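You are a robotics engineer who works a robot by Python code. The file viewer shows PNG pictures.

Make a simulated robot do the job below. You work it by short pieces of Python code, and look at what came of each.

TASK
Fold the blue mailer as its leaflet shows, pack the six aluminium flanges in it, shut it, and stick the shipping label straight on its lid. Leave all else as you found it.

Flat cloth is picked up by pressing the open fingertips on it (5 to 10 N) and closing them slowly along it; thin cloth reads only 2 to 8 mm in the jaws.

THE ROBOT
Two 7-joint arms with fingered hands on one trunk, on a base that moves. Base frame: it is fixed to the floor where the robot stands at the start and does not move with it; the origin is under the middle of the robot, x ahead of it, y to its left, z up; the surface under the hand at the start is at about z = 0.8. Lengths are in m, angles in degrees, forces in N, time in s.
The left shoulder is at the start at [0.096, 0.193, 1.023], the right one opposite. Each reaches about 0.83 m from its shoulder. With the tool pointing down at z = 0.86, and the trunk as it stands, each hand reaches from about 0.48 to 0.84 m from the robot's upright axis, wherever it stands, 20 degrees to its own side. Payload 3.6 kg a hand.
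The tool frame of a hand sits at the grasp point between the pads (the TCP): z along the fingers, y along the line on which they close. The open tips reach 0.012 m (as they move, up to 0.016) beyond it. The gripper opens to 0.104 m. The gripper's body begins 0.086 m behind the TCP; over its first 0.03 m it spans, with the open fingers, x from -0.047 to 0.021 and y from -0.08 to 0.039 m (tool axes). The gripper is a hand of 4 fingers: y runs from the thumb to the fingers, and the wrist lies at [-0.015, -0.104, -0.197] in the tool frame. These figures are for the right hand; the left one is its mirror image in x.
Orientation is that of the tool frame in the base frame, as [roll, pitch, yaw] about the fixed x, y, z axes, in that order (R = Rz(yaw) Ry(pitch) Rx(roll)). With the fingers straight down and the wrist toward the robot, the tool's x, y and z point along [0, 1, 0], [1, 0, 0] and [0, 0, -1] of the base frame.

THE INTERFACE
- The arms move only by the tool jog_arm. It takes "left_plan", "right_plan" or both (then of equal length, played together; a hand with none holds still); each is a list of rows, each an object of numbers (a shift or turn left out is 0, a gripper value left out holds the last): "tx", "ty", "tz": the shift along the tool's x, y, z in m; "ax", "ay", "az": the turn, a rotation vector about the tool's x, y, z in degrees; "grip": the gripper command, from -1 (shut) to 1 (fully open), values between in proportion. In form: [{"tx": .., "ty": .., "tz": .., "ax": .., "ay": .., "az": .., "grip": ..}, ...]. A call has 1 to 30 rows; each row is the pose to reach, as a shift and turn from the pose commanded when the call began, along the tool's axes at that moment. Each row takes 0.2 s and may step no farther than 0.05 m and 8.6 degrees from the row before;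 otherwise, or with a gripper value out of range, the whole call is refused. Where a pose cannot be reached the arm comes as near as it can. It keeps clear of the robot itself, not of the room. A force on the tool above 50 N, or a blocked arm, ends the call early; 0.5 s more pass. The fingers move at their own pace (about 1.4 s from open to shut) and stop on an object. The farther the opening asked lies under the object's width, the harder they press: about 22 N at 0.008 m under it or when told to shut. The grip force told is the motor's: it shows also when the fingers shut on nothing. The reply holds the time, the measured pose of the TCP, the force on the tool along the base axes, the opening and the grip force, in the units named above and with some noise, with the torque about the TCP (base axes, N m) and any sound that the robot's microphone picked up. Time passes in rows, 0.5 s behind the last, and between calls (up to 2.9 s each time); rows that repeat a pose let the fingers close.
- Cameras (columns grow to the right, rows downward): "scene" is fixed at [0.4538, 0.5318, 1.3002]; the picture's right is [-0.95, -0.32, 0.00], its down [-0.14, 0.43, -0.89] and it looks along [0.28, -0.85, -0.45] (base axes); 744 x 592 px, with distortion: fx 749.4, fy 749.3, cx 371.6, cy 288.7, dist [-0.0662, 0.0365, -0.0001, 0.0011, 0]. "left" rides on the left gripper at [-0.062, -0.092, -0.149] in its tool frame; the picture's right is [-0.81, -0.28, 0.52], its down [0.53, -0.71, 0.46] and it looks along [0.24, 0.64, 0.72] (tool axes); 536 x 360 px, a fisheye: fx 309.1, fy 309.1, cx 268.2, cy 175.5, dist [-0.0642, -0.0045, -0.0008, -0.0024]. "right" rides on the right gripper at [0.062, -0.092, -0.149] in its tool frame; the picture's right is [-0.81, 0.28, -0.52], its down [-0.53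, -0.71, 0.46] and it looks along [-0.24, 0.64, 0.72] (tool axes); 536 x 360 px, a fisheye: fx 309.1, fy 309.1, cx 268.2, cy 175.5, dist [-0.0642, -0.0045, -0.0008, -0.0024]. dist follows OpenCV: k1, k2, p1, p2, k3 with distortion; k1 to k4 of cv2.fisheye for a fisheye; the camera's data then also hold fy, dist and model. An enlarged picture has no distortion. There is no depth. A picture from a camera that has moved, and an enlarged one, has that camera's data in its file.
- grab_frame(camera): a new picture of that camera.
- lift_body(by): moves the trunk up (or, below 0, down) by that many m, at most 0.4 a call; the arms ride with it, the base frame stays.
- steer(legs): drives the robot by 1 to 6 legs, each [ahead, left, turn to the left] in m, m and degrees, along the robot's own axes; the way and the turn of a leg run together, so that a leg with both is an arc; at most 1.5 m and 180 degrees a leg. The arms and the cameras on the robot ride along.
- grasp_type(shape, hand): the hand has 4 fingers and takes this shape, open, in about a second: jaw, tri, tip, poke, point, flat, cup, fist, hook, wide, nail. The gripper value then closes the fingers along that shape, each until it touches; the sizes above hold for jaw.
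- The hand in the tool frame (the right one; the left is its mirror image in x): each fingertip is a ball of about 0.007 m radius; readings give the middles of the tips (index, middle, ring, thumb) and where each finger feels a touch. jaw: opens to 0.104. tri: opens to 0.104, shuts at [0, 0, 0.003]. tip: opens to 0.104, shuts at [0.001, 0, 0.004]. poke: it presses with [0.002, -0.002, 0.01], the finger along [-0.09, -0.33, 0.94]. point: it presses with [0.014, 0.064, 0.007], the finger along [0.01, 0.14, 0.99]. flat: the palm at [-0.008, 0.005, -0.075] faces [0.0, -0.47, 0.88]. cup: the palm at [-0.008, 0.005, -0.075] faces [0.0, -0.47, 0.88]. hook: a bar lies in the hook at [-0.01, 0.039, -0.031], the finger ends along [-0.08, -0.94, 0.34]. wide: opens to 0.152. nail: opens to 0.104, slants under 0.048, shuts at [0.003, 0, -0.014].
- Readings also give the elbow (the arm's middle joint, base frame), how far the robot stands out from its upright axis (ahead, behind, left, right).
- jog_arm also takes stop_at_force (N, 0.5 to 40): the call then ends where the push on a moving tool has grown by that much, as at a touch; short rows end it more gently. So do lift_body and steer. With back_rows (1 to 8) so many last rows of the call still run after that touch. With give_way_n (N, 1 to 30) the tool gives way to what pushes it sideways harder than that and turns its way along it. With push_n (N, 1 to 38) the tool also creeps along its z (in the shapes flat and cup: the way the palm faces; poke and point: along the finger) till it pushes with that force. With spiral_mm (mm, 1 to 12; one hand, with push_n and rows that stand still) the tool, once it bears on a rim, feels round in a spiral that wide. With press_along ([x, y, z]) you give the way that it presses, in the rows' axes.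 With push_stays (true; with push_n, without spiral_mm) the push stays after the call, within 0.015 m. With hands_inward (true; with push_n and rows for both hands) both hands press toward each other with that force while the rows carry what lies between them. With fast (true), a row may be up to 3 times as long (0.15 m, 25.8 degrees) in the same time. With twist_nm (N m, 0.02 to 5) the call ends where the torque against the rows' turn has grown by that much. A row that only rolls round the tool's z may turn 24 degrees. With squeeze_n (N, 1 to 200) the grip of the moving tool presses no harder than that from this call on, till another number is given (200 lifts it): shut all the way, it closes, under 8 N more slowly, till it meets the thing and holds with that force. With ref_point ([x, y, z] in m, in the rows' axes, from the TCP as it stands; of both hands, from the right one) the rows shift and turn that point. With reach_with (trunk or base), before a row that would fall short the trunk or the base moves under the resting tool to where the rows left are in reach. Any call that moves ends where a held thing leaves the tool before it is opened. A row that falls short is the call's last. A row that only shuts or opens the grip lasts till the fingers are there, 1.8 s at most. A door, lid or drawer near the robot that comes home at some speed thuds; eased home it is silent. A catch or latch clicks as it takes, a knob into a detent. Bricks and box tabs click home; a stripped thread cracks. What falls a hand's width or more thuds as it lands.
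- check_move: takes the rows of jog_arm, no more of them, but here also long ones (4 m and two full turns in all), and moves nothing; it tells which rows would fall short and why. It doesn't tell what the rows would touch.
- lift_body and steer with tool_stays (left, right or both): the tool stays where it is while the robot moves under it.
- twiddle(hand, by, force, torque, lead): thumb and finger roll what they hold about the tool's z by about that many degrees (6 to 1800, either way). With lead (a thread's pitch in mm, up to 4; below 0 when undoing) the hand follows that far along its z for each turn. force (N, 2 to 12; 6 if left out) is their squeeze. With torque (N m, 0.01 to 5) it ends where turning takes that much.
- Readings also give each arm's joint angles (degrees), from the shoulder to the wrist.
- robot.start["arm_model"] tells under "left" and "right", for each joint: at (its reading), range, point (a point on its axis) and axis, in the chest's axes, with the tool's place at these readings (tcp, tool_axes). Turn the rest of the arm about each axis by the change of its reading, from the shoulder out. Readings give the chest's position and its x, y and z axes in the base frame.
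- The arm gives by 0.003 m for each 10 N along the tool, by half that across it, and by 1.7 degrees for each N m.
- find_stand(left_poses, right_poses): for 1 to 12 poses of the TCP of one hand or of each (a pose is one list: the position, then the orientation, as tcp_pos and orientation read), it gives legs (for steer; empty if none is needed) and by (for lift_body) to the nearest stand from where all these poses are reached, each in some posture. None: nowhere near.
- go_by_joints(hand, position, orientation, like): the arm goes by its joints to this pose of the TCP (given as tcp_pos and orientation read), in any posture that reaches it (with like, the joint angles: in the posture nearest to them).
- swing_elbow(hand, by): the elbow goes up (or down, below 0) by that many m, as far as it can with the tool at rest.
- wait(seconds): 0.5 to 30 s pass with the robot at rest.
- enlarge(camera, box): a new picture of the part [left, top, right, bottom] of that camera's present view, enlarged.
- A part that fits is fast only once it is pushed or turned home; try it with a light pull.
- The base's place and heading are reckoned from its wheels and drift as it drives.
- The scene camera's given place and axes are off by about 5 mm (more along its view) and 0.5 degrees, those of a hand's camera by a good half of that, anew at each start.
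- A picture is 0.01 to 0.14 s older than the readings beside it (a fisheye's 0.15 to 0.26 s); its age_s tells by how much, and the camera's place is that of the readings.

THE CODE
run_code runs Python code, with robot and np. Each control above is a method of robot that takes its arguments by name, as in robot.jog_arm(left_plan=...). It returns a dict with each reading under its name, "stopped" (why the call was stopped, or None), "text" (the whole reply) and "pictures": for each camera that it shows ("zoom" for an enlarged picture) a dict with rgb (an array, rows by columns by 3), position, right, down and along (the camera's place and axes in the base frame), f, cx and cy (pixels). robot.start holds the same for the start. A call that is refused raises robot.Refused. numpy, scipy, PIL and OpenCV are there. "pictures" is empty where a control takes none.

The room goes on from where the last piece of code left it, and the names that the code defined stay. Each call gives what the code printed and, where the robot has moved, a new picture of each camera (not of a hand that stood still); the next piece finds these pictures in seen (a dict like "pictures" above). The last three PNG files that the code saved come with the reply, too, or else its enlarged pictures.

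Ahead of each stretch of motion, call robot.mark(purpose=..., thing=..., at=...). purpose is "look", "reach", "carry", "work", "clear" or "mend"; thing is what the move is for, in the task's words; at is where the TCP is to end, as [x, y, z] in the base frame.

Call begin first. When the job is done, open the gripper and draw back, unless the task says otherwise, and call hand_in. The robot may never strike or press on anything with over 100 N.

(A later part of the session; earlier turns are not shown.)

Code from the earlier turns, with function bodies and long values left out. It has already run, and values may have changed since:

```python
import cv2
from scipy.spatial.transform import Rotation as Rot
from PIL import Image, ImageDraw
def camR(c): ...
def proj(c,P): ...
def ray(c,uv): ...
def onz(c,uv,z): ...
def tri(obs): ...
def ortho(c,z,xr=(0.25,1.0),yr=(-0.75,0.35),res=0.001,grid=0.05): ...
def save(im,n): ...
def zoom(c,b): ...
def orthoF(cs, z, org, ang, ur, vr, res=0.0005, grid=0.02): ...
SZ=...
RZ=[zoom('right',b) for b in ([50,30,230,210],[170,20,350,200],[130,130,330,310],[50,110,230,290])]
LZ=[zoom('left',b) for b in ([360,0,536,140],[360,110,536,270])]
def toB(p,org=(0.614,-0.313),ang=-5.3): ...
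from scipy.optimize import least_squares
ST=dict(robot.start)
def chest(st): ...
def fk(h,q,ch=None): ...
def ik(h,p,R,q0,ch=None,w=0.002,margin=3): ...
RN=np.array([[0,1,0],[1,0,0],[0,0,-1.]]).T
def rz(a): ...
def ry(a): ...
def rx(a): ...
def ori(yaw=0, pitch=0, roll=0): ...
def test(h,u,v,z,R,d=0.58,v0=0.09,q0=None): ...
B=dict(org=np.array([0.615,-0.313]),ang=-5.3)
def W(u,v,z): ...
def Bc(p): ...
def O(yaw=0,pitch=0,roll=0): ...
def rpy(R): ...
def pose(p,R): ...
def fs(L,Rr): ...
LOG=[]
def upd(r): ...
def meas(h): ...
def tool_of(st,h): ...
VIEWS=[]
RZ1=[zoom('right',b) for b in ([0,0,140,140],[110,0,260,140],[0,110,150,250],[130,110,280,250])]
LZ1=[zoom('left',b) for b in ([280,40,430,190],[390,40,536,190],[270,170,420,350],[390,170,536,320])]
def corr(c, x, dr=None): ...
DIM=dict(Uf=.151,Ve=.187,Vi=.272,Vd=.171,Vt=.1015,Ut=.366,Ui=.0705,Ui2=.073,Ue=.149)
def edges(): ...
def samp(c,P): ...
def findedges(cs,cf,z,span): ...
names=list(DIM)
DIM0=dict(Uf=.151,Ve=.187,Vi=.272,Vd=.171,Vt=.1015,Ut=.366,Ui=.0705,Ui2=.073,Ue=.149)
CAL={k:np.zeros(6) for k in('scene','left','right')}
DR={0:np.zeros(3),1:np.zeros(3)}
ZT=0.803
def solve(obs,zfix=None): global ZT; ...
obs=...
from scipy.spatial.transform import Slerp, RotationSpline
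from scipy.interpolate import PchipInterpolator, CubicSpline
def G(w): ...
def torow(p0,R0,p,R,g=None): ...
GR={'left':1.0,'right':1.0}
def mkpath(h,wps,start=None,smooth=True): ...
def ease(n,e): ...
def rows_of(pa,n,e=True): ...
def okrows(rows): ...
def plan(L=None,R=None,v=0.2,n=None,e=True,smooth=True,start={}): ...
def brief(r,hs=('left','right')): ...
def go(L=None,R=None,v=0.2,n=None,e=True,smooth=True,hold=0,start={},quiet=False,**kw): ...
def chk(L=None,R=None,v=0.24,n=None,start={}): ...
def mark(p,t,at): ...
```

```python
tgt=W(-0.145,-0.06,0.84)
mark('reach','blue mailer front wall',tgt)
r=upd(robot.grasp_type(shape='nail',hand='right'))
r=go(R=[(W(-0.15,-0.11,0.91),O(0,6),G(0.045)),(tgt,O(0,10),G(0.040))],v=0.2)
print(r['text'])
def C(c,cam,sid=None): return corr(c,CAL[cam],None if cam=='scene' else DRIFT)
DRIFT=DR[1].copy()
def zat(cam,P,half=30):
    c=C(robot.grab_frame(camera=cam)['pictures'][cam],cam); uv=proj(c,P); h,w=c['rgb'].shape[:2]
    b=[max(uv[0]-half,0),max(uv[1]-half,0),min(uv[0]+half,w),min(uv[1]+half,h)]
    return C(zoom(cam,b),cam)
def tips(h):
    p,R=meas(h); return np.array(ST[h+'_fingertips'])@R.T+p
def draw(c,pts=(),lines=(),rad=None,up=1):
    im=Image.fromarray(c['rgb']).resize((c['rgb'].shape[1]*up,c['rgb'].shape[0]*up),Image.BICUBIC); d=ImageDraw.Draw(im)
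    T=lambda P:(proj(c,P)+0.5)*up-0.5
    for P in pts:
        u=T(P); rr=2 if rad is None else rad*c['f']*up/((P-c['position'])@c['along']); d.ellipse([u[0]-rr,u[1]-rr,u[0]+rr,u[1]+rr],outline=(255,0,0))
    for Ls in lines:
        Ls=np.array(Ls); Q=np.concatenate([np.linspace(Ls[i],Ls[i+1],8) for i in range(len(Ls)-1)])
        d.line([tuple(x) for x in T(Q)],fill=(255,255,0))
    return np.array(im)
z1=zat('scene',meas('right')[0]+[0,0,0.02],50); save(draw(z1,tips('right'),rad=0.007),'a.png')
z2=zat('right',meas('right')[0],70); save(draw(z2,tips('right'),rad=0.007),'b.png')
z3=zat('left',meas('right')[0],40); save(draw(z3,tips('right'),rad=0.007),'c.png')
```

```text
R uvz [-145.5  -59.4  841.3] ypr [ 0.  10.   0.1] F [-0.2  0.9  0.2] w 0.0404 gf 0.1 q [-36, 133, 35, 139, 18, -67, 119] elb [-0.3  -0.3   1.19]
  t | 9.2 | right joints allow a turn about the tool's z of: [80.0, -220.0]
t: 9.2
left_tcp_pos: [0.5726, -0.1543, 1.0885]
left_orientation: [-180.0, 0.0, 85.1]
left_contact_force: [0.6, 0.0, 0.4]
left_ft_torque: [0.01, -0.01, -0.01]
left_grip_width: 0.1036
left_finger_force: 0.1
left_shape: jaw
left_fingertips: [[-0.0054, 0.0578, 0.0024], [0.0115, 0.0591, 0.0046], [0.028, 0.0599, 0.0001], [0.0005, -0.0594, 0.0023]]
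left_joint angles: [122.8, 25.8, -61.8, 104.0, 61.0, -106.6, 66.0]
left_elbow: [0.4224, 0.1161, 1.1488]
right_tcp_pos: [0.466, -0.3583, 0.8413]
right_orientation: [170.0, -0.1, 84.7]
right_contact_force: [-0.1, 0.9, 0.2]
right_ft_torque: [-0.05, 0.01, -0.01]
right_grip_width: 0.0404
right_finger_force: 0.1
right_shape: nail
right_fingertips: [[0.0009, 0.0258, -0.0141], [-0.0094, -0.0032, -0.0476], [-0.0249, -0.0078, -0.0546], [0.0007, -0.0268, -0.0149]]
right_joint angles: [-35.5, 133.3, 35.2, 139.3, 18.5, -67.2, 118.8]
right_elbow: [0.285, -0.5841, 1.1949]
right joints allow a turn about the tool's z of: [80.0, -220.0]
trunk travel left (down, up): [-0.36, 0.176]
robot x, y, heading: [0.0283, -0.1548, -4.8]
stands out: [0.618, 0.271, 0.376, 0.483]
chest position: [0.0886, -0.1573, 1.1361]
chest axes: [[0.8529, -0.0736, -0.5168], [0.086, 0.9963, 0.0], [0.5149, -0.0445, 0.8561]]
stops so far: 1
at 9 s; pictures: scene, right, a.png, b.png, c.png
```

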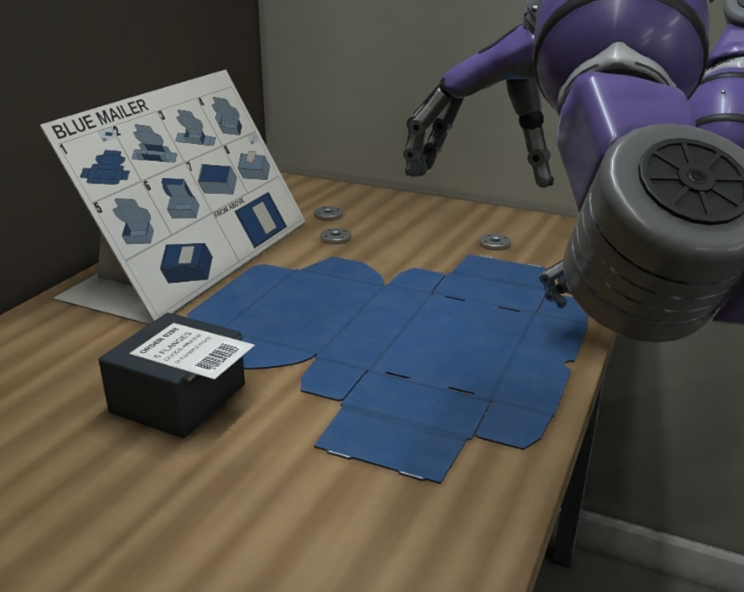

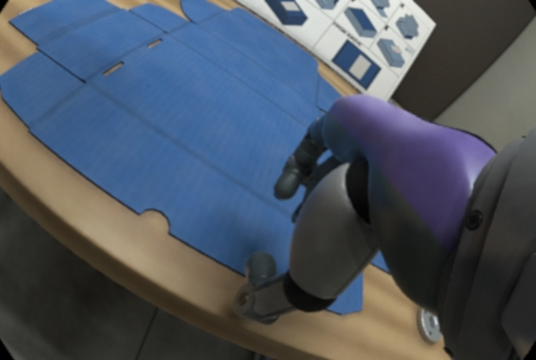

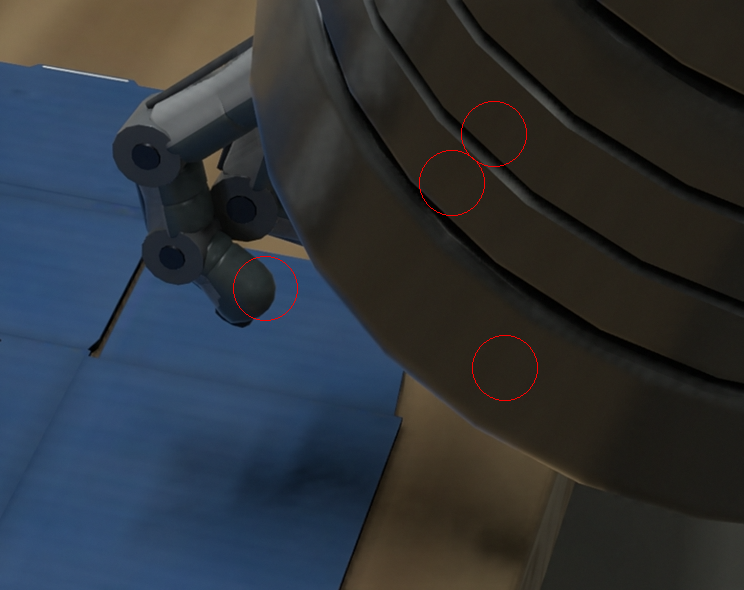

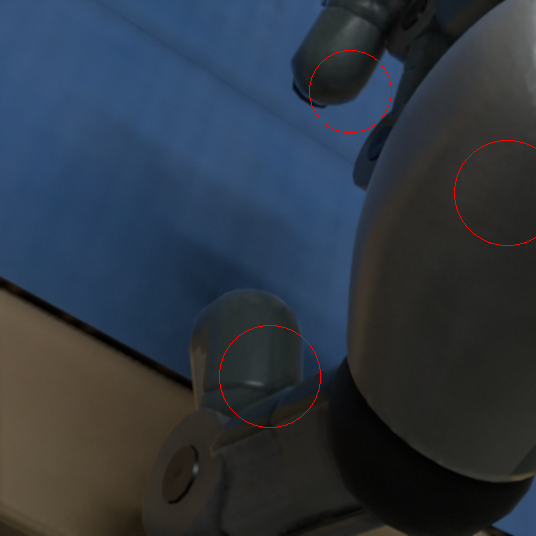

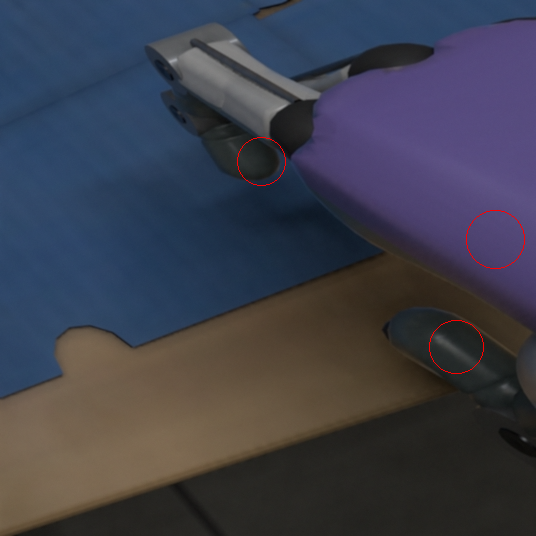

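```python
def totool(h,P): p,R=meas(h); return R.T@(P-p)
P,e=tri([(z1,(249,324)),(z2,(323,106))]); print('index nail',totool('right',P)*1000,e)
P,e=tri([(z1,(244,290)),(z2,(328,72)),(z3,(254,158))]); print('index ball',totool('right',P)*1000,e)
P,e=tri([(z2,(245,338)),(z3,(415,332))]); print('thumb ball',totool('right',P)*1000,e)
p,R=meas('right')
def onplane(c,uv,p,n):
    d=ray(c,uv); return c['position']+d*((p-c['position'])@n)/(d@n)
for nm,c,uv in[('thumb nail',z3,(382,330)),('thumb ball',z3,(415,332)),('idx nail',z1,(249,324)),('idx ball',z1,(244,290)),('dip',z1,(172,258)),('pip',z1,(146,155)),('thumb ip',z3,(515,440))]:
    print(nm,totool('right',onplane(c,uv,p+R[:,0]*0.002,R[:,0]))*1000)
z4=zat('left',tips('right')[3],22); save(z4['rgb'],'a.png')
z5=zat('scene',tips('right')[0],25); save(z5['rgb'],'b.png')
```

```text
index nail [ 1.2197 26.863  -4.9708] [0.00038058319857375665, 0.00038058319857370185]
index ball [  3.3811  28.5393 -13.1378] [0.001377951073132187, 0.0020834301651374266, 0.0023478287131441303]
thumb ball [  4.1252 -21.872  -11.4458] [0.00034887058544223683, 0.00034887058544208314]
thumb nail [  2.     -23.245    7.8312]
thumb ball [  2.     -22.9164  -6.8548]
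idx nail [ 2.     26.59   -5.0551]
idx ball [  2.      29.9716 -12.5539]
dip [  2.      46.7238 -14.1092]
pip [  2.      58.9393 -35.7793]
thumb ip [  2.     -50.6992  -2.3165]
at 9 s; pictures: a.png, b.png
```

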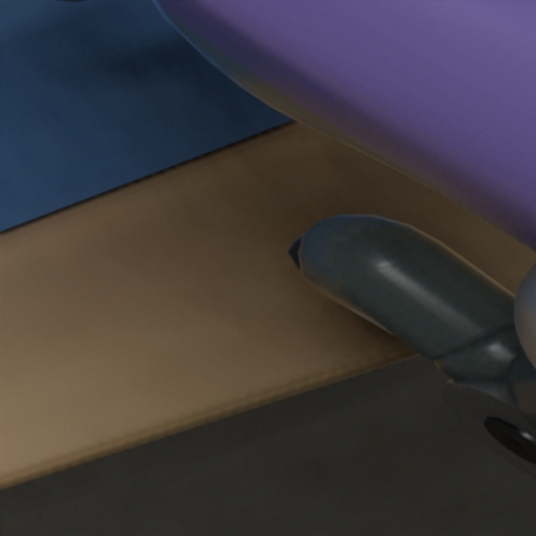

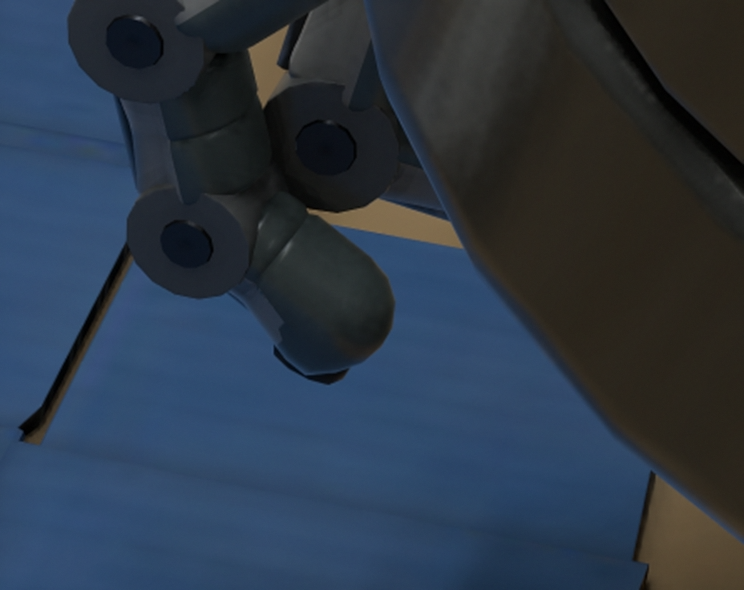

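```python
tgt=W(0.02,0.06,0.828)
mark('reach','blue mailer',W(0.02,0.06,0.816))
chk(L=[(W(0.01,0.08,0.92),O(-55,0)),(W(0.02,0.06,0.81),O(-70,0))])
r=go(L=[(W(0.01,0.08,0.92),O(-55,0),G(0.06)),(tgt,O(-70,0),G(0.05))],v=0.22)
r=go(L=[(W(0.02,0.06,0.805),None)],v=0.02,e=False,stop_at_force=3)
print(ST['left_fingertips'],[Bc(t) for t in tips('left')])
```

```text
every row is in reach
left fingertips at the last pose, as now bent (base frame): [[0.649, -0.313, 0.807], [0.666, -0.309, 0.806], [0.683, -0.306, 0.81], [0.626, -0.198, 0.808]]
L uvz [ 21.5  59.  826.6] ypr [-70.1  -0.   -0.1] F [ 0.2 -1.1  0. ] w 0.0465 gf 0.0 q [98, 11, -66, 58, 80, -62, -33] elb [-0.24  0.33  1.02]
  t | 11.9 | left joints allow a turn about the tool's z of: [20.0, -130.0]
L uvz [ 18.8  59.7 813.8] ypr [-70.1   0.2   0. ] F [0.8 0.4 0.3] w 0.0499 gf 0.0 q [97, 11, -66, 59, 80, -61, -33] elb [-0.24  0.34  1.01]
  t | 13.5 | left_touch: [[-0.0098, 0.0342, 0.0121], -, -, -] | left joints allow a turn about the tool's z of: [20.0, -130.0] | stopped in row 6 (left hand): the force on the tool changed by as much as was asked; the commanded pose now lies on the row's line, as far along as the tool got
[[-0.0059, 0.0317, 0.0038], [0.0104, 0.0316, 0.004], [0.0277, 0.0328, -0.0002], [0.0003, -0.0323, 0.003]] [array([0.0241, 0.0279, 0.8101]), array([0.0394, 0.0336, 0.8099]), array([0.0561, 0.0383, 0.8141]), array([0.0081, 0.0902, 0.8107])]
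at 13 s; pictures: scene, left
```

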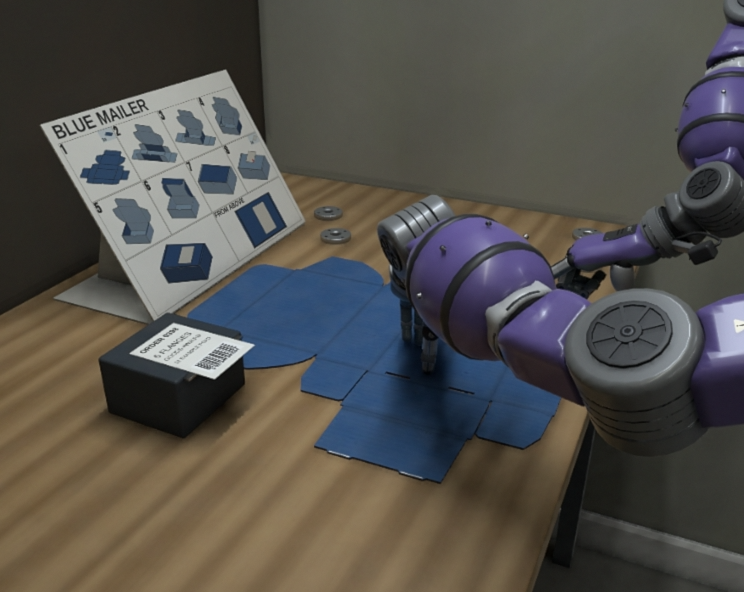

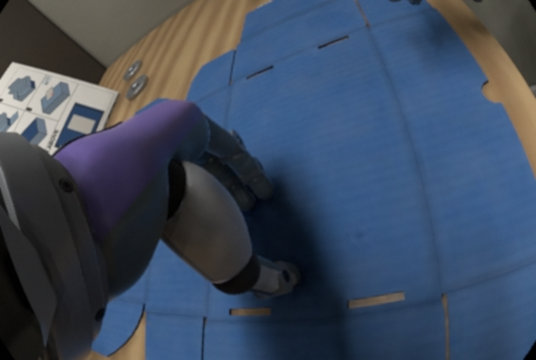

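```python
solve(obs,zfix=0.8022); DRIFT=DR[1].copy(); print(CAL,{k:round(v*1000,1) for k,v in DIM.items()})
CMD={h:meas(h) for h in('left','right')}
def go(L=None,R=None,v=0.2,n=None,e=True,smooth=True,hold=0,quiet=False,**kw):
    pl=plan(L,R,v,n,e,smooth,CMD)
    for k in pl: pl[k]=pl[k]+[pl[k][-1]]*hold
    return run(pl,quiet,**kw)
def run(pl,quiet=False,**kw):
    r=upd(robot.jog_arm(**pl,**kw))
    for k,rows in pl.items():
        h=k[:-5]; x=rows[-1]
        if 'grip' in x: GR[h]=x['grip']
        p0,R0=CMD[h]; p=p0+R0@np.array([x.get(a,0) for a in('tx','ty','tz')]); R=R0@Rot.from_rotvec(np.radians([x.get(a,0) for a in('ax','ay','az')])).as_matrix()
        pm,Rm=meas(h)
        if r['stopped'] or 'push_n' in kw or 'give_way_n' in kw or 'short' in r['text']: CMD[h]=(pm,Rm)
        else: CMD[h]=(p,R)
    if not quiet: brief(r,[k[:-5] for k in pl])
    return r
def chk(L=None,R=None,v=0.24,n=None):
    try:
        pl=plan(L,R,v,n,False,True,CMD); print([l for l in robot.check_move(**pl)['text'].split('\n') if 'fingertips at' not in l])
    except robot.Refused as ex: print('refused',ex)
def press(h,F,n=3,**kw): return run({h+'_plan':[{'tx':0.0}]*n},push_n=F,**kw)
mark('work','blue mailer',meas('left')[0])
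r=press('left',8,4,push_stays=True)
TN=np.array([0.003,-0.020,-0.004])   # thumb nail tip, tool frame (right), opening 0.04
Rr=O(0,10)
tg=W(-0.160,-0.06,0.808)-Rr@TN
mark('reach','blue mailer front wall',tg-[0,0,0.009])
r=go(R=[(tg,Rr)],v=0.08)
r=go(R=[(tg-[0,0,0.016],Rr)],v=0.015,e=False,stop_at_force=2)
p,R=meas('right'); print('nail',Bc(p+R@TN)*1000,ST['right_fingertips'])
z1=zat('right',p+R@TN,50); save(draw(z1,[p+R@TN],[[W(-0.1505,-0.1,0.802),W(-0.1505,0.0,0.802)]]),'a.png')
```

```text
med mm [0.09, 0.27, 0.29, 0.2, 0.13] z 0.8022314281191966 blank [ 0.6177 -0.3141 -5.3331] sd [0.0003 0.0019 0.0019 0.1377]
{'scene': array([-0.0032, -0.0036,  0.002 ,  0.0053,  0.0012, -0.0042]), 'left': array([ 0.0002,  0.0026, -0.003 , -0.003 ,  0.0033,  0.0019]), 'right': array([-0.0015,  0.0004,  0.0047,  0.0059,  0.0039,  0.0001])} {'Uf': np.float64(151.0), 'Ve': np.float64(186.7), 'Vi': np.float64(272.3), 'Vd': np.float64(172.2), 'Vt': np.float64(101.8), 'Ut': np.float64(368.8), 'Ui': np.float64(70.9), 'Ui2': np.float64(73.0), 'Ue': np.float64(149.0)}
L uvz [ 17.6  60.9 813.5] ypr [-70.1   0.3   0. ] F [ 0.  -0.2  8.1] w 0.0505 gf 0.1 q [97, 11, -66, 59, 80, -61, -34] elb [-0.24  0.34  1.01]
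  t | 14.5 | left_mean force: [0.21, 0.0, 6.71] | left_still pressing with: 8 | left_touch: [[-0.0101, 0.0338, 0.0125], -, -, [-0.004, -0.0365, 0.012]] | right_mean force: [0.09, -0.19, -0.28] | left joints allow a turn about the tool's z of: [20.0, -130.0]
R uvz [-139.3  -62.8  805.6] ypr [ 0.  10.   0.1] F [0.2 0.6 0.7] w 0.041 gf 0.0 q [-43, 134, 35, 134, 12, -66, 121] elb [-0.29 -0.29  1.17]
  t | 15.8 | left_still pressing with: 8 | left_touch: [[-0.0092, 0.0344, 0.0121], [0.0067, 0.0312, 0.012], -, [-0.0044, -0.0369, 0.0111]] | right joints allow a turn about the tool's z of: [80.0, -200.0]
R uvz [-140.1  -62.1  797.8] ypr [ 0. 10. -0.] F [-0.4 -0.   0.7] w 0.041 gf 0.0 q [-44, 135, 35, 133, 11, -66, 122] elb [-0.29 -0.3   1.17]
  t | 17.2 | left_still pressing with: 8 | left_touch: [-, [0.0084, 0.0313, 0.0125], -, [-0.0044, -0.0371, 0.0123]] | right joints allow a turn about the tool's z of: [80.0, -200.0] | stopped in row 5 (right hand): the force on the tool changed by as much as was asked; the commanded pose now lies on the row's line, as far along as the tool got
nail [-160.5064  -59.1394  798.2663] [[0.0014, 0.027, -0.0144], [-0.0094, -0.0032, -0.0476], [-0.0249, -0.0078, -0.0546], [0.0014, -0.0285, -0.0152]]
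at 17 s; pictures: scene, right, a.png
```

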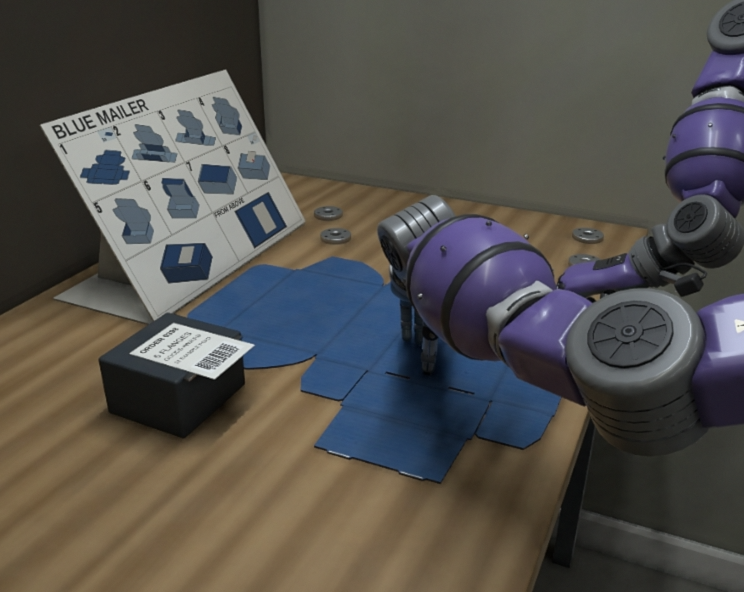

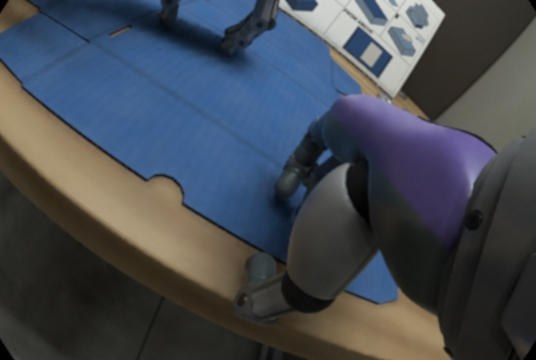

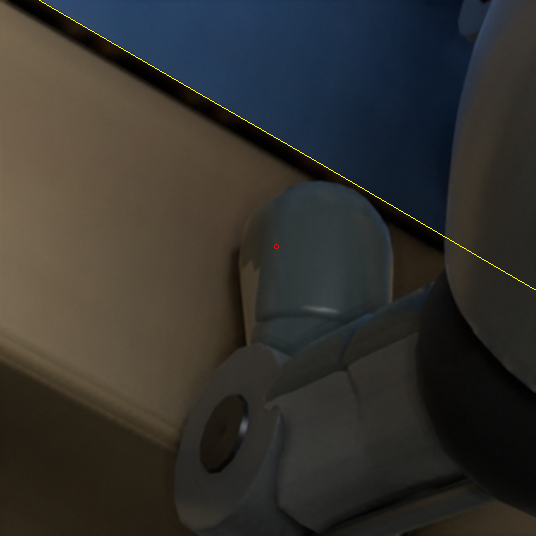

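```python
p,R=CMD['right']; fw=W(1,0,0)-W(0,0,0); lf=W(0,1,0)-W(0,0,0); up=np.array([0,0,1.])
mark('work','blue mailer front wall',p+fw*0.016)
r=go(R=[(p+fw*0.016,R)],n=6,e=False,hold=1,push_n=2)
p,R=meas('right'); print('nail',Bc(p+R@TN)*1000,ST['right_fingertips'])
z1=zat('right',p+R@TN,70); save(draw(z1,[p+R@TN],[[W(-0.151,-0.1,0.802),W(-0.151,0.0,0.802)]]),'a.png')
```

```text
R uvz [-125.8  -61.9  798.1] ypr [0.  9.8 0. ] F [-3.5 -1.9  1.7] w 0.0409 gf 0.1 q [-44, 135, 36, 130, 13, -64, 121] elb [-0.29 -0.29  1.17]
  t | 19.1 | left_still pressing with: 8 | left_touch: [[-0.0102, 0.0343, 0.0125], -, -, [-0.0033, -0.0376, 0.0119]] | right_touch: [-, -, -, [-0.0025, -0.0248, -0.0072]] | right joints allow a turn about the tool's z of: [70.0, -190.0]
nail [-146.1644  -58.9055  798.6374] [[0.0014, 0.027, -0.0144], [-0.0094, -0.0032, -0.0476], [-0.0249, -0.0078, -0.0546], [0.0009, -0.0286, -0.0151]]
at 19 s; pictures: scene, right, a.png
```

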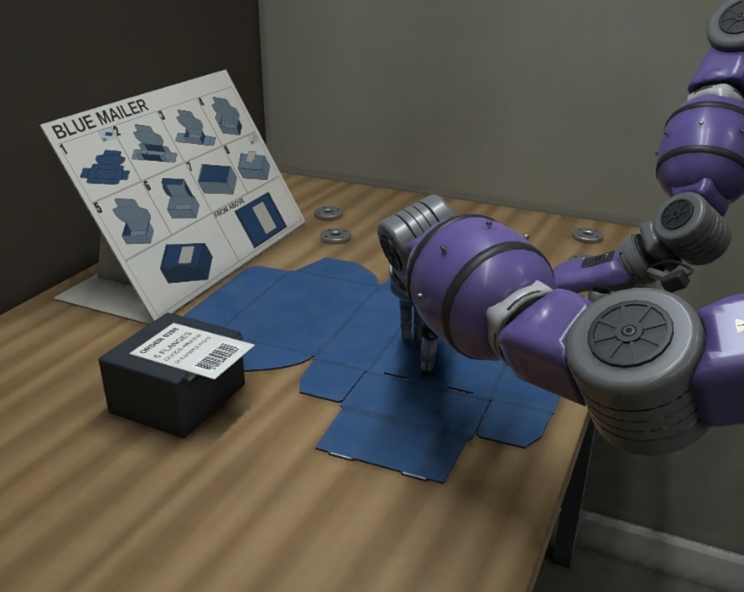

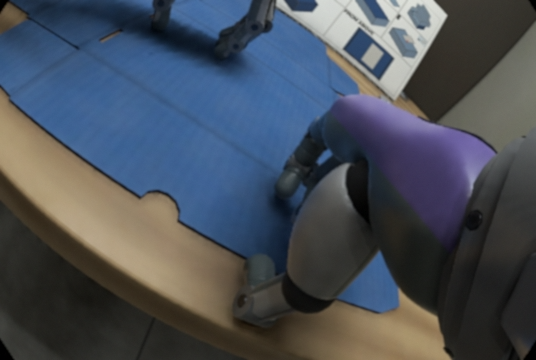

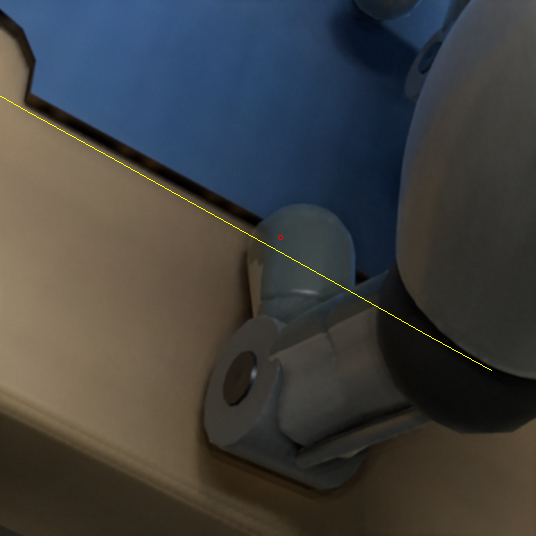

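```python
cl=C(robot.grab_frame(camera='left')['pictures']['left'],'left'); print(proj(cl,p+R@TN))
save(zoom('left',[370,0,470,30])['rgb'],'a.png')
save(zat('right',p+R@TN,25)['rgb'],'b.png')
print(LOG[-1]['text'])
```

```text
[459.7569  45.3259]
t: 19.1
left_tcp_pos: [0.6399, -0.2543, 0.8151]
left_orientation: [179.8, 0.0, 14.7]
left_contact_force: [1.3, -0.1, 8.4]
left_still pressing with: 8
left_ft_torque: [0.04, 0.02, -0.01]
left_grip_width: 0.0497
left_finger_force: 0.1
left_shape: jaw
left_fingertips: [[-0.0062, 0.0316, 0.0033], [0.0104, 0.0316, 0.004], [0.0277, 0.0328, -0.0002], [0.001, -0.0327, 0.0026]]
left_touch: [[-0.0102, 0.0343, 0.0125], -, -, [-0.0033, -0.0376, 0.0119]]
left_joint angles: [96.9, 11.1, -65.8, 58.4, 79.5, -60.8, -33.6]
left_elbow: [0.4122, 0.0388, 1.0137]
right_tcp_pos: [0.4867, -0.364, 0.7981]
right_orientation: [170.2, 0.0, 84.7]
right_contact_force: [-3.7, -1.6, 1.7]
right_ft_torque: [0.04, 0.0, 0.07]
right_grip_width: 0.0409
right_finger_force: 0.1
right_shape: nail
right_fingertips: [[0.0014, 0.027, -0.0144], [-0.0094, -0.0032, -0.0476], [-0.0249, -0.0078, -0.0546], [0.0009, -0.0286, -0.0151]]
right_touch: [-, -, -, [-0.0025, -0.0248, -0.0072]]
right_joint angles: [-43.8, 135.4, 35.5, 130.5, 12.9, -63.5, 120.6]
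right_elbow: [0.3008, -0.5757, 1.1658]
right joints allow a turn about the tool's z of: [70.0, -190.0]
trunk travel left (down, up): [-0.361, 0.175]
robot x, y, heading: [0.0283, -0.1548, -4.8]
stands out: [0.676, 0.271, 0.305, 0.475]
chest position: [0.086, -0.1583, 1.1385]
chest axes: [[0.8548, -0.0738, -0.5136], [0.086, 0.9963, 0.0], [0.5117, -0.0442, 0.858]]
stops so far: 1
at 19 s; pictures: a.png, b.png
```

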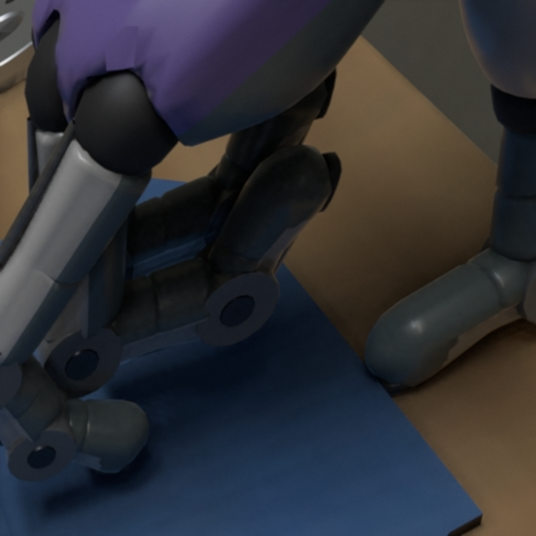

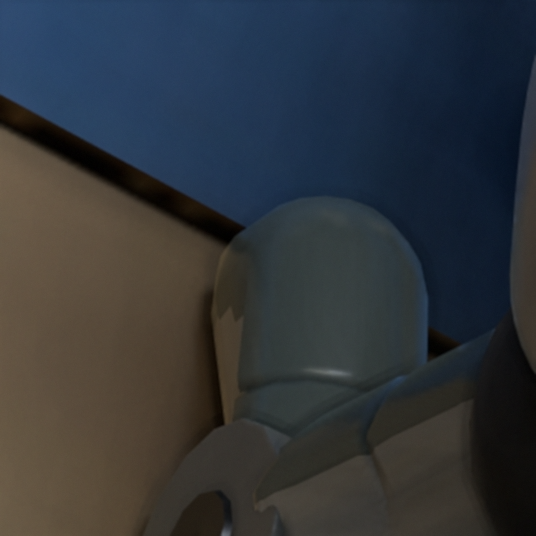

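```python
z1=zat('left',p+R@TN+up*0.004,14); print(z1['f'])
tp=p+R@np.array(ST['right_touch'][3]) if isinstance(ST.get('right_touch'),list) else p
print(ST.get('right_touch'))
save(draw(z1,[p+R@TN,tp],up=2),'a.png')
```

```text
1999.5
[None, None, None, [-0.0025, -0.0248, -0.0072]]
at 19 s; pictures: a.png
```

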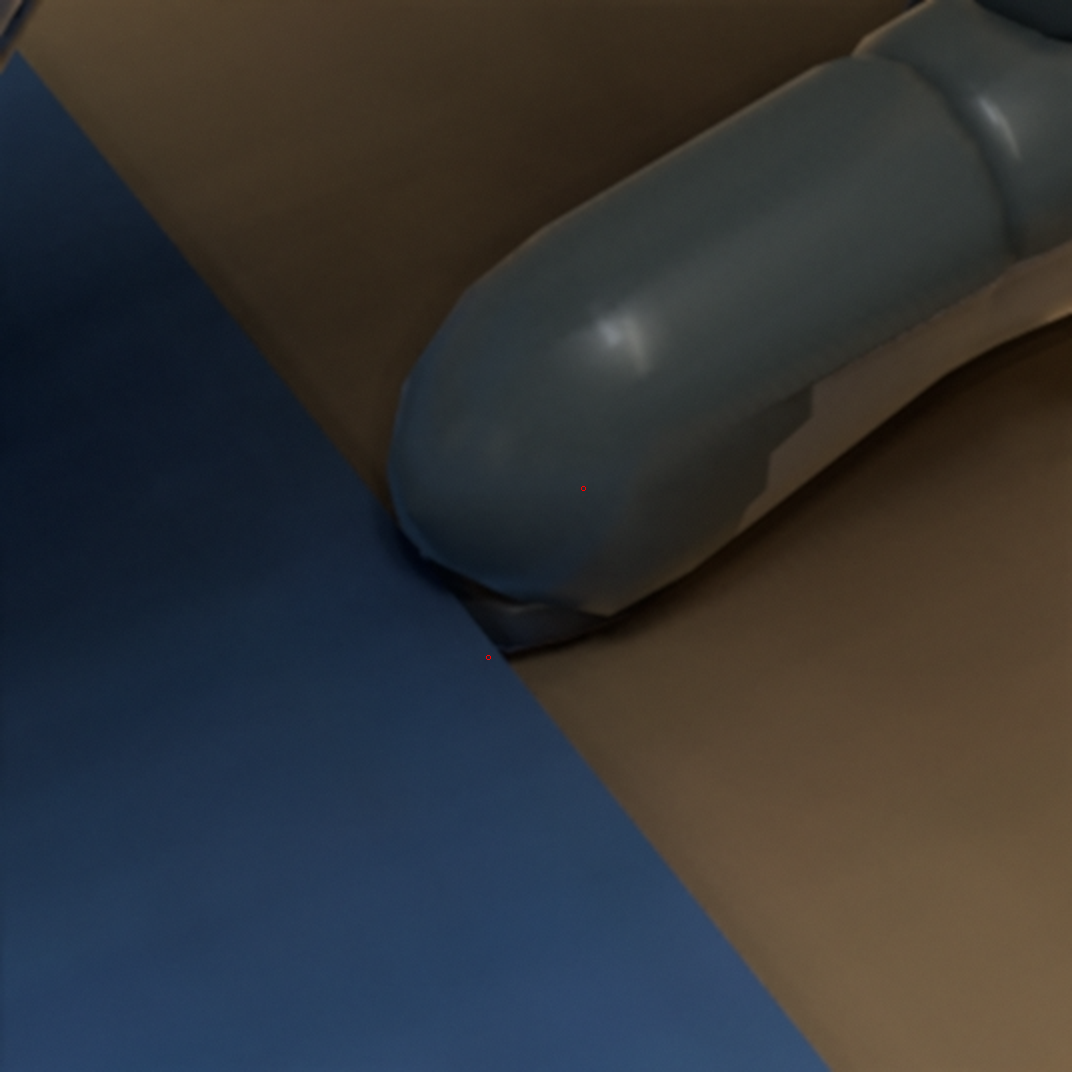

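```python
p,R=CMD['right']
mark('work','blue mailer front wall',p+fw*0.0025+up*0.012)
r=go(R=[(p+fw*0.001+up*0.004,R),(p+fw*0.0025+up*0.012,R)],n=5,e=False,hold=2)
p,R=meas('right'); print('nail',Bc(p+R@TN)*1000,ST['right_fingertips'])
z1=zat('left',p+R@TN+up*0.004,30); save(draw(z1,[p+R@TN]),'a.png')
```

```text
R uvz [-120.1  -62.2  811.8] ypr [0.  9.9 0.1] F [0.3 0.1 0.2] w 0.0407 gf 0.0 q [-42, 135, 36, 131, 15, -63, 119] elb [-0.29 -0.29  1.18]
  t | 20.9 | left_mean force: [1.5, -0.17, 7.91] | left_still pressing with: 8 | left_touch: [[-0.0107, 0.0348, 0.0122], -, -, [-0.0038, -0.0368, 0.0118]] | right_mean force: [-0.32, 0.04, -0.01] | right joints allow a turn about the tool's z of: [80.0, -190.0]
nail [-140.5151  -59.1824  812.3071] [[0.0014, 0.027, -0.0144], [-0.0094, -0.0032, -0.0476], [-0.0249, -0.0078, -0.0546], [0.0014, -0.0292, -0.0151]]
at 21 s; pictures: scene, right, a.png
```

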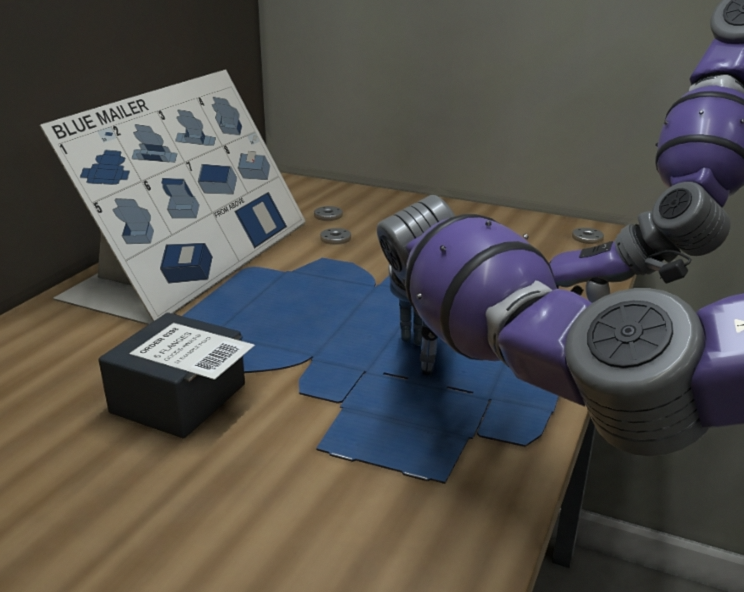

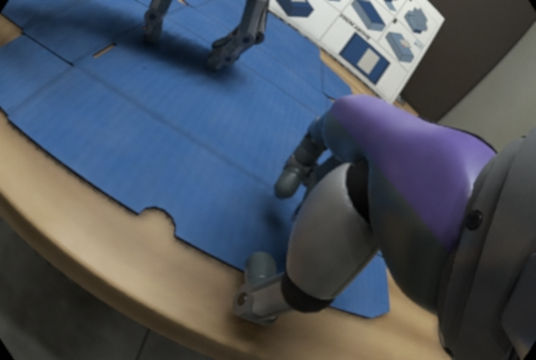

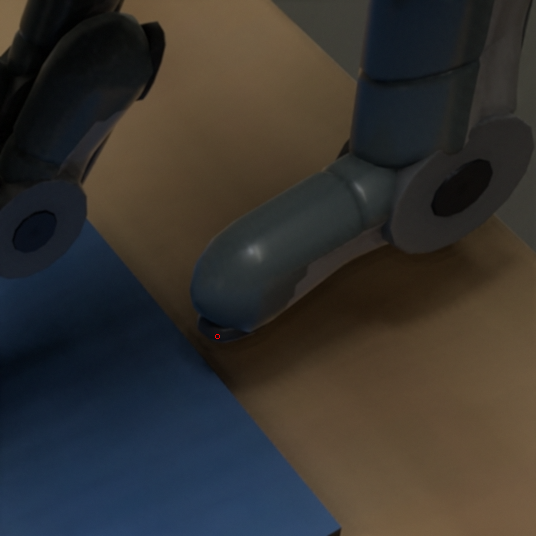

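```python
def grab(cam): return C(robot.grab_frame(camera=cam)['pictures'][cam],cam)
def Cz(cam,b): return C(zoom(cam,b),cam)
def fitblank(cs_list,use=None,span=(0.02,0.006),z=None):
    z=ZT if z is None else z
    for sp in span:
        ob=[]
        for cs in cs_list: ob+=[o for o in findedges(cs,lambda c:c,z,sp) if use is None or use(o)]
        P=np.array([onz(c,uv,z) for c,uv,*_ in ob]); ax=np.array([o[3] for o in ob]); s=np.array([o[4] for o in ob]); dm=np.array([DIM[o[2]] for o in ob])
        f=lambda x:(s*((P-[x[0],x[1],0])@rz(x[2]))[np.arange(len(s)),ax]-dm)*1000
        so=least_squares(f,np.r_[B['org'],B['ang']],loss='soft_l1',f_scale=0.5,x_scale=[.001,.001,.3]); B['org']=so.x[:2]; B['ang']=so.x[2]
    res=f(so.x); print('blank',so.x,'n',len(ob),{n:round(float(np.median([r for r,o in zip(res,ob) if o[2]==n])),1) for n in set(o[2] for o in ob)})
    global fw,lf
    fw=W(1,0,0)-W(0,0,0); lf=W(0,1,0)-W(0,0,0)
B0=dict(B)
cs=[Cz('scene',b) for b in ([170,240,340,380],[290,350,460,490],[430,350,600,490])]
cr=[Cz('right',b) for b in ([0,0,200,200],[100,120,300,320],[270,200,420,350])]
cl=[Cz('left',b) for b in ([200,0,400,200],[340,0,536,200],[340,160,536,360])]
fitblank([cs]); 
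save(orthoF(cr,ZT,B['org'],B['ang'],(-0.2,0.1),(-0.25,0.25)),'a.png')
save(orthoF(cl,ZT,B['org'],B['ang'],(-0.2,0.1),(-0.25,0.25)),'b.png')
save(zat('left',W(-0.15,0.0,0.8),30)['rgb'],'c.png')
```

```text
blank [ 0.6239 -0.314  -3.1781] n 39 {'Vi': -0.1, 'Ut': -0.2, 'Ui2': 0.2, 'Uf': -0.2, 'Vt': -0.1, 'Vd': -0.1, 'Ve': 0.1, 'Ui': 0.3}
at 21 s; pictures: a.png, b.png, c.png
```

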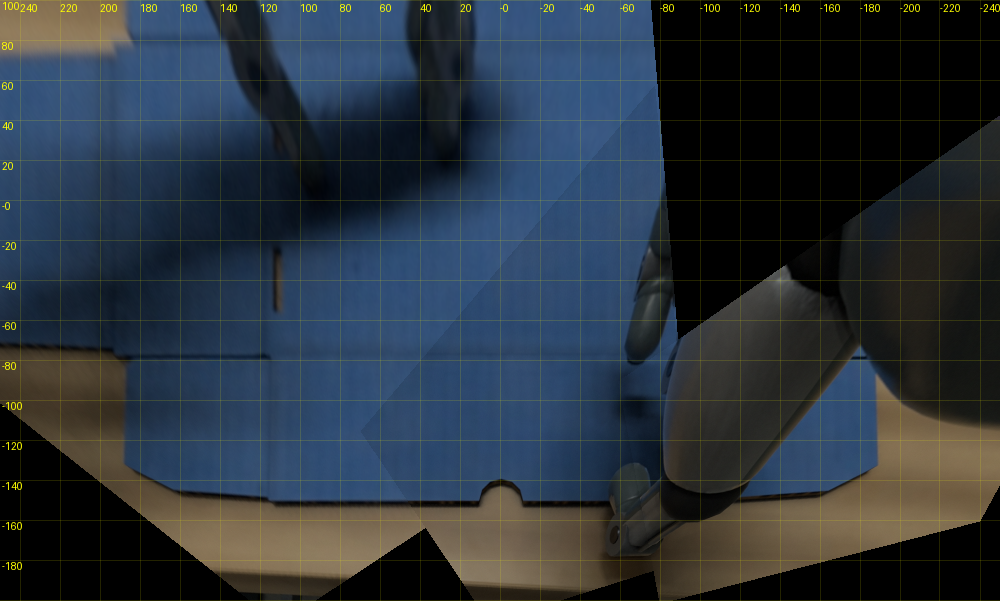

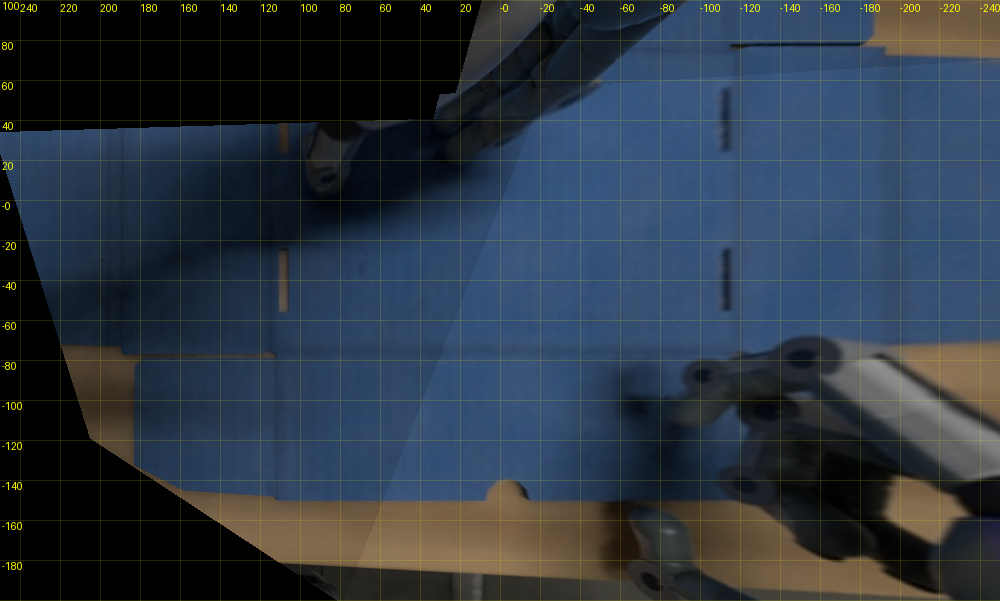

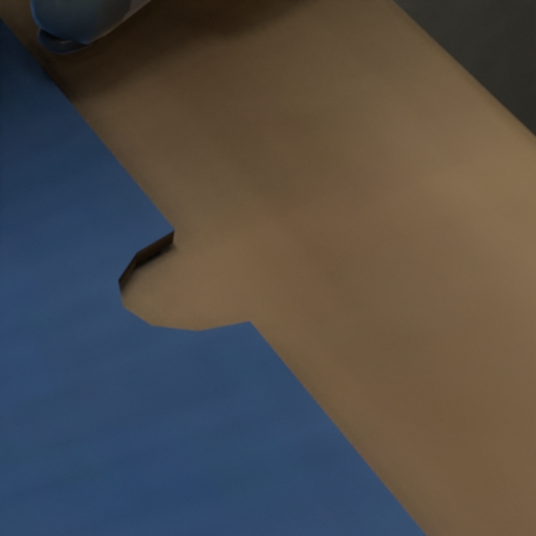

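```python
CMD={h:meas(h) for h in('left','right')}
mark('mend','blue mailer',W(0.02,0.04,0.814))
pl_,Rl=CMD['left']
Rr=O(0,4)
tg=W(-0.158,-0.028,0.803)-Rr@TN
r=go(L=[(pl_+up*0.009,O(-72,0),G(0.06)),(W(0.02,0.04,0.823),O(-75,0),1.0),(W(0.02,0.04,0.817),O(-75,0),1.0)],R=[(tg+up*0.006,Rr),(tg,Rr)],n=7)
r=press('left',25,6,push_stays=True)
print(ST['left_fingertips'])
r=go(R=[(tg-up*0.010,Rr)],v=0.015,e=False,stop_at_force=2)
p,R=meas('right'); print('nail',Bc(p+R@TN)*1000,ST['right_fingertips'])
z1=zat('right',p+R@TN,40); save(draw(z1,[p+R@TN],[[W(-0.151,-0.1,0.802),W(-0.151,0.0,0.802)]]),'a.png')
z1=zat('left',p+R@TN+up*0.004,14);save(draw(z1,[p+R@TN]),'b.png')
```

```text
L uvz [ 20.9  39.9 815.9] ypr [-75.2  -0.    0.2] F [-0.2  2.1  5.4] w 0.0994 gf 0.0 q [98, 6, -65, 50, 81, -62, -40] elb [-0.23  0.31  1.02]
R uvz [-138.5  -30.7  798.2] ypr [ 0.1  4.3 -0.1] F [ 1.2  0.1 -0.1] w 0.0407 gf 0.0 q [-44, 139, 40, 129, 23, -61, 115] elb [-0.29 -0.27  1.17]
  t | 22.7 | left_touch: [-, [0.0094, 0.0612, 0.0122], -, -] | left joints allow a turn about the tool's z of: [10.0, -120.0] | right joints allow a turn about the tool's z of: [50.0, -160.0]
L uvz [ 21.6  37.5 811.8] ypr [-75.3   1.9   0.7] F [-3.8  6.  26. ] w 0.1015 gf 0.0 q [97, 6, -64, 50, 81, -60, -42] elb [-0.23  0.31  1.02]
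  t | 24.4 | left_mean force: [-2.65, 5.13, 20.31] | left_still pressing with: 25 | left_touch: [-, [0.0076, 0.0604, 0.0106], -, [-0.0004, -0.0611, 0.0071]] | right_mean force: [-0.05, 0.24, -0.05] | left joints allow a turn about the tool's z of: [10.0, -120.0] | the trunk leant on something, up to 10 N
[[-0.0065, 0.0586, 0.0033], [0.0104, 0.0578, 0.0034], [0.0272, 0.0597, -0.0001], [0.0003, -0.0602, 0.001]]
R uvz [-138.1  -30.3  793.9] ypr [-0.   4.3 -0.1] F [ 0.6  0.2 -0.2] w 0.0407 gf 0.0 q [-45, 139, 40, 128, 23, -61, 116] elb [-0.29 -0.27  1.17]
  t | 25.6 | left_still pressing with: 25 | left_touch: [-, [0.0081, 0.061, 0.0126], -, [-0.0009, -0.0618, 0.0066]] | right_touch: [-, -, -, [-0.0009, -0.0297, -0.0066]] | right joints allow a turn about the tool's z of: [50.0, -160.0] | the trunk leant on something, up to 19 N | stopped in row 4 (right hand): the force on the tool changed by as much as was asked; the commanded pose now lies on the row's line, as far along as the tool got
nail [-158.359   -27.3113  796.3839] [[0.0014, 0.027, -0.0144], [-0.0094, -0.0032, -0.0476], [-0.0249, -0.0078, -0.0546], [0.0014, -0.0292, -0.0151]]
at 26 s; pictures: scene, right, left, a.png, b.png
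```

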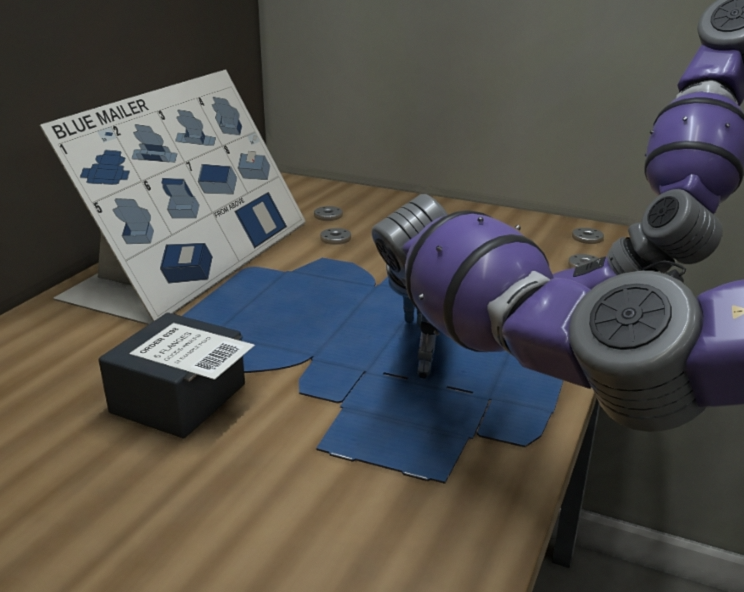

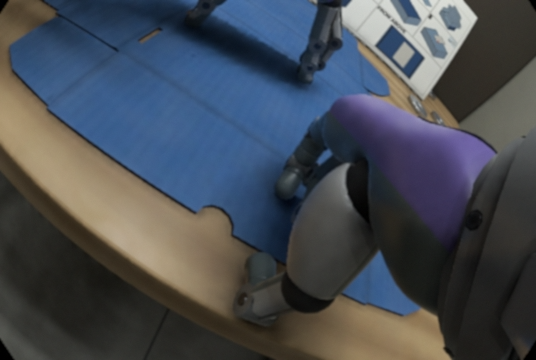

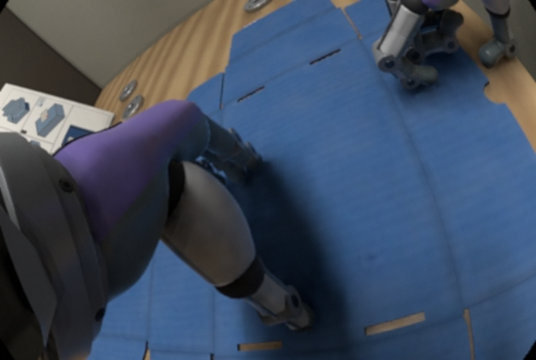

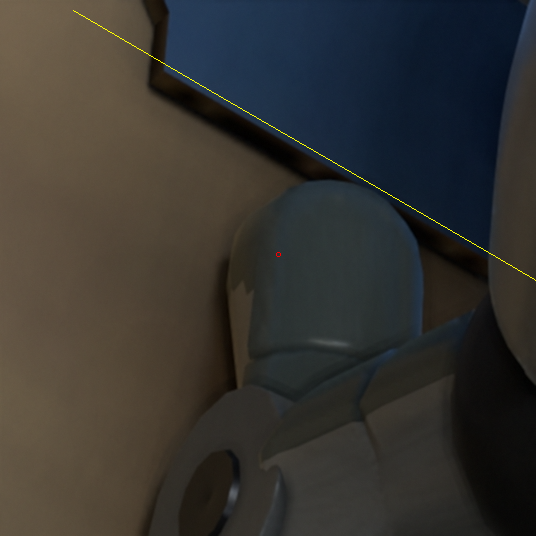

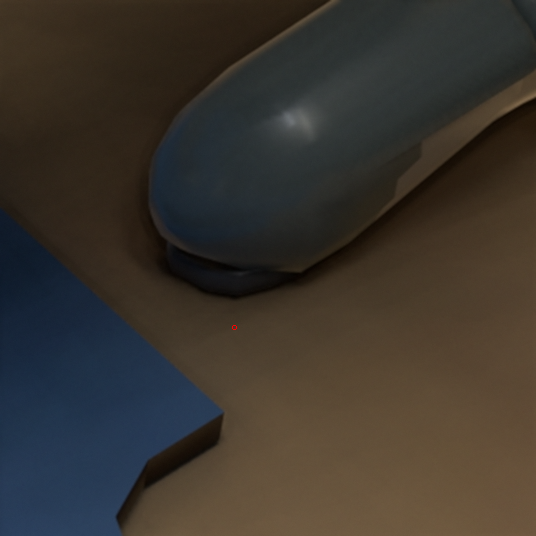

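```python
print(LOG[-1]['text'][-900:])
print([ (l['t'],l['chest position']) for l in LOG])
a1=Cz('left',[500,0,536,360]); a2=Cz('right',[0,330,536,360]); a3=Cz('right',[0,0,30,360])
print(a1['f'],a2['f'],a3['f'])
save(a1['rgb'],'a.png');save(a2['rgb'],'b.png');save(a3['rgb'],'c.png')
```

```text
rip_width: 0.0407
right_finger_force: 0.0
right_shape: nail
right_fingertips: [[0.0014, 0.027, -0.0144], [-0.0094, -0.0032, -0.0476], [-0.0249, -0.0078, -0.0546], [0.0014, -0.0292, -0.0151]]
right_touch: [-, -, -, [-0.0009, -0.0297, -0.0066]]
right_joint angles: [-44.6, 138.9, 39.9, 128.5, 22.7, -60.9, 115.5]
right_elbow: [0.3151, -0.5623, 1.1669]
right joints allow a turn about the tool's z of: [50.0, -160.0]
the trunk leant on something, up to 19 N
trunk travel left (down, up): [-0.361, 0.175]
robot x, y, heading: [0.0283, -0.1547, -4.8]
stands out: [0.682, 0.271, 0.278, 0.458]
chest position: [0.0869, -0.1578, 1.1383]
chest axes: [[0.8551, -0.074, -0.5131], [0.0858, 0.9963, -0.0007], [0.5112, -0.0434, 0.8583]]
stops so far: 1
stopped in row 4 (right hand): the force on the tool changed by as much as was asked; the commanded pose now lies on the row's line, as far along as the tool got
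[(2.3, [0.107, -0.16, 1.0341]), (5.9, [0.0887, -0.1573, 1.1361]), (6.8, [0.0887, -0.1573, 1.1361]), (9.2, [0.0886, -0.1573, 1.1361]), (11.9, [0.0881, -0.158, 1.1384]), (13.5, [0.0881, -0.1581, 1.1381]), (14.5, [0.0862, -0.1582, 1.1385]), (15.8, [0.0866, -0.1582, 1.1385]), (17.2, [0.0862, -0.1583, 1.1385]), (19.1, [0.086, -0.1583, 1.1385]), (20.9, [0.0865, -0.1583, 1.1385]), (22.7, [0.0866, -0.158, 1.1385]), (24.4, [0.0869, -0.1579, 1.1383]), (25.6, [0.0869, -0.1578, 1.1383])]
125.0 125.0 125.0
at 26 s; pictures: a.png, b.png, c.png
```

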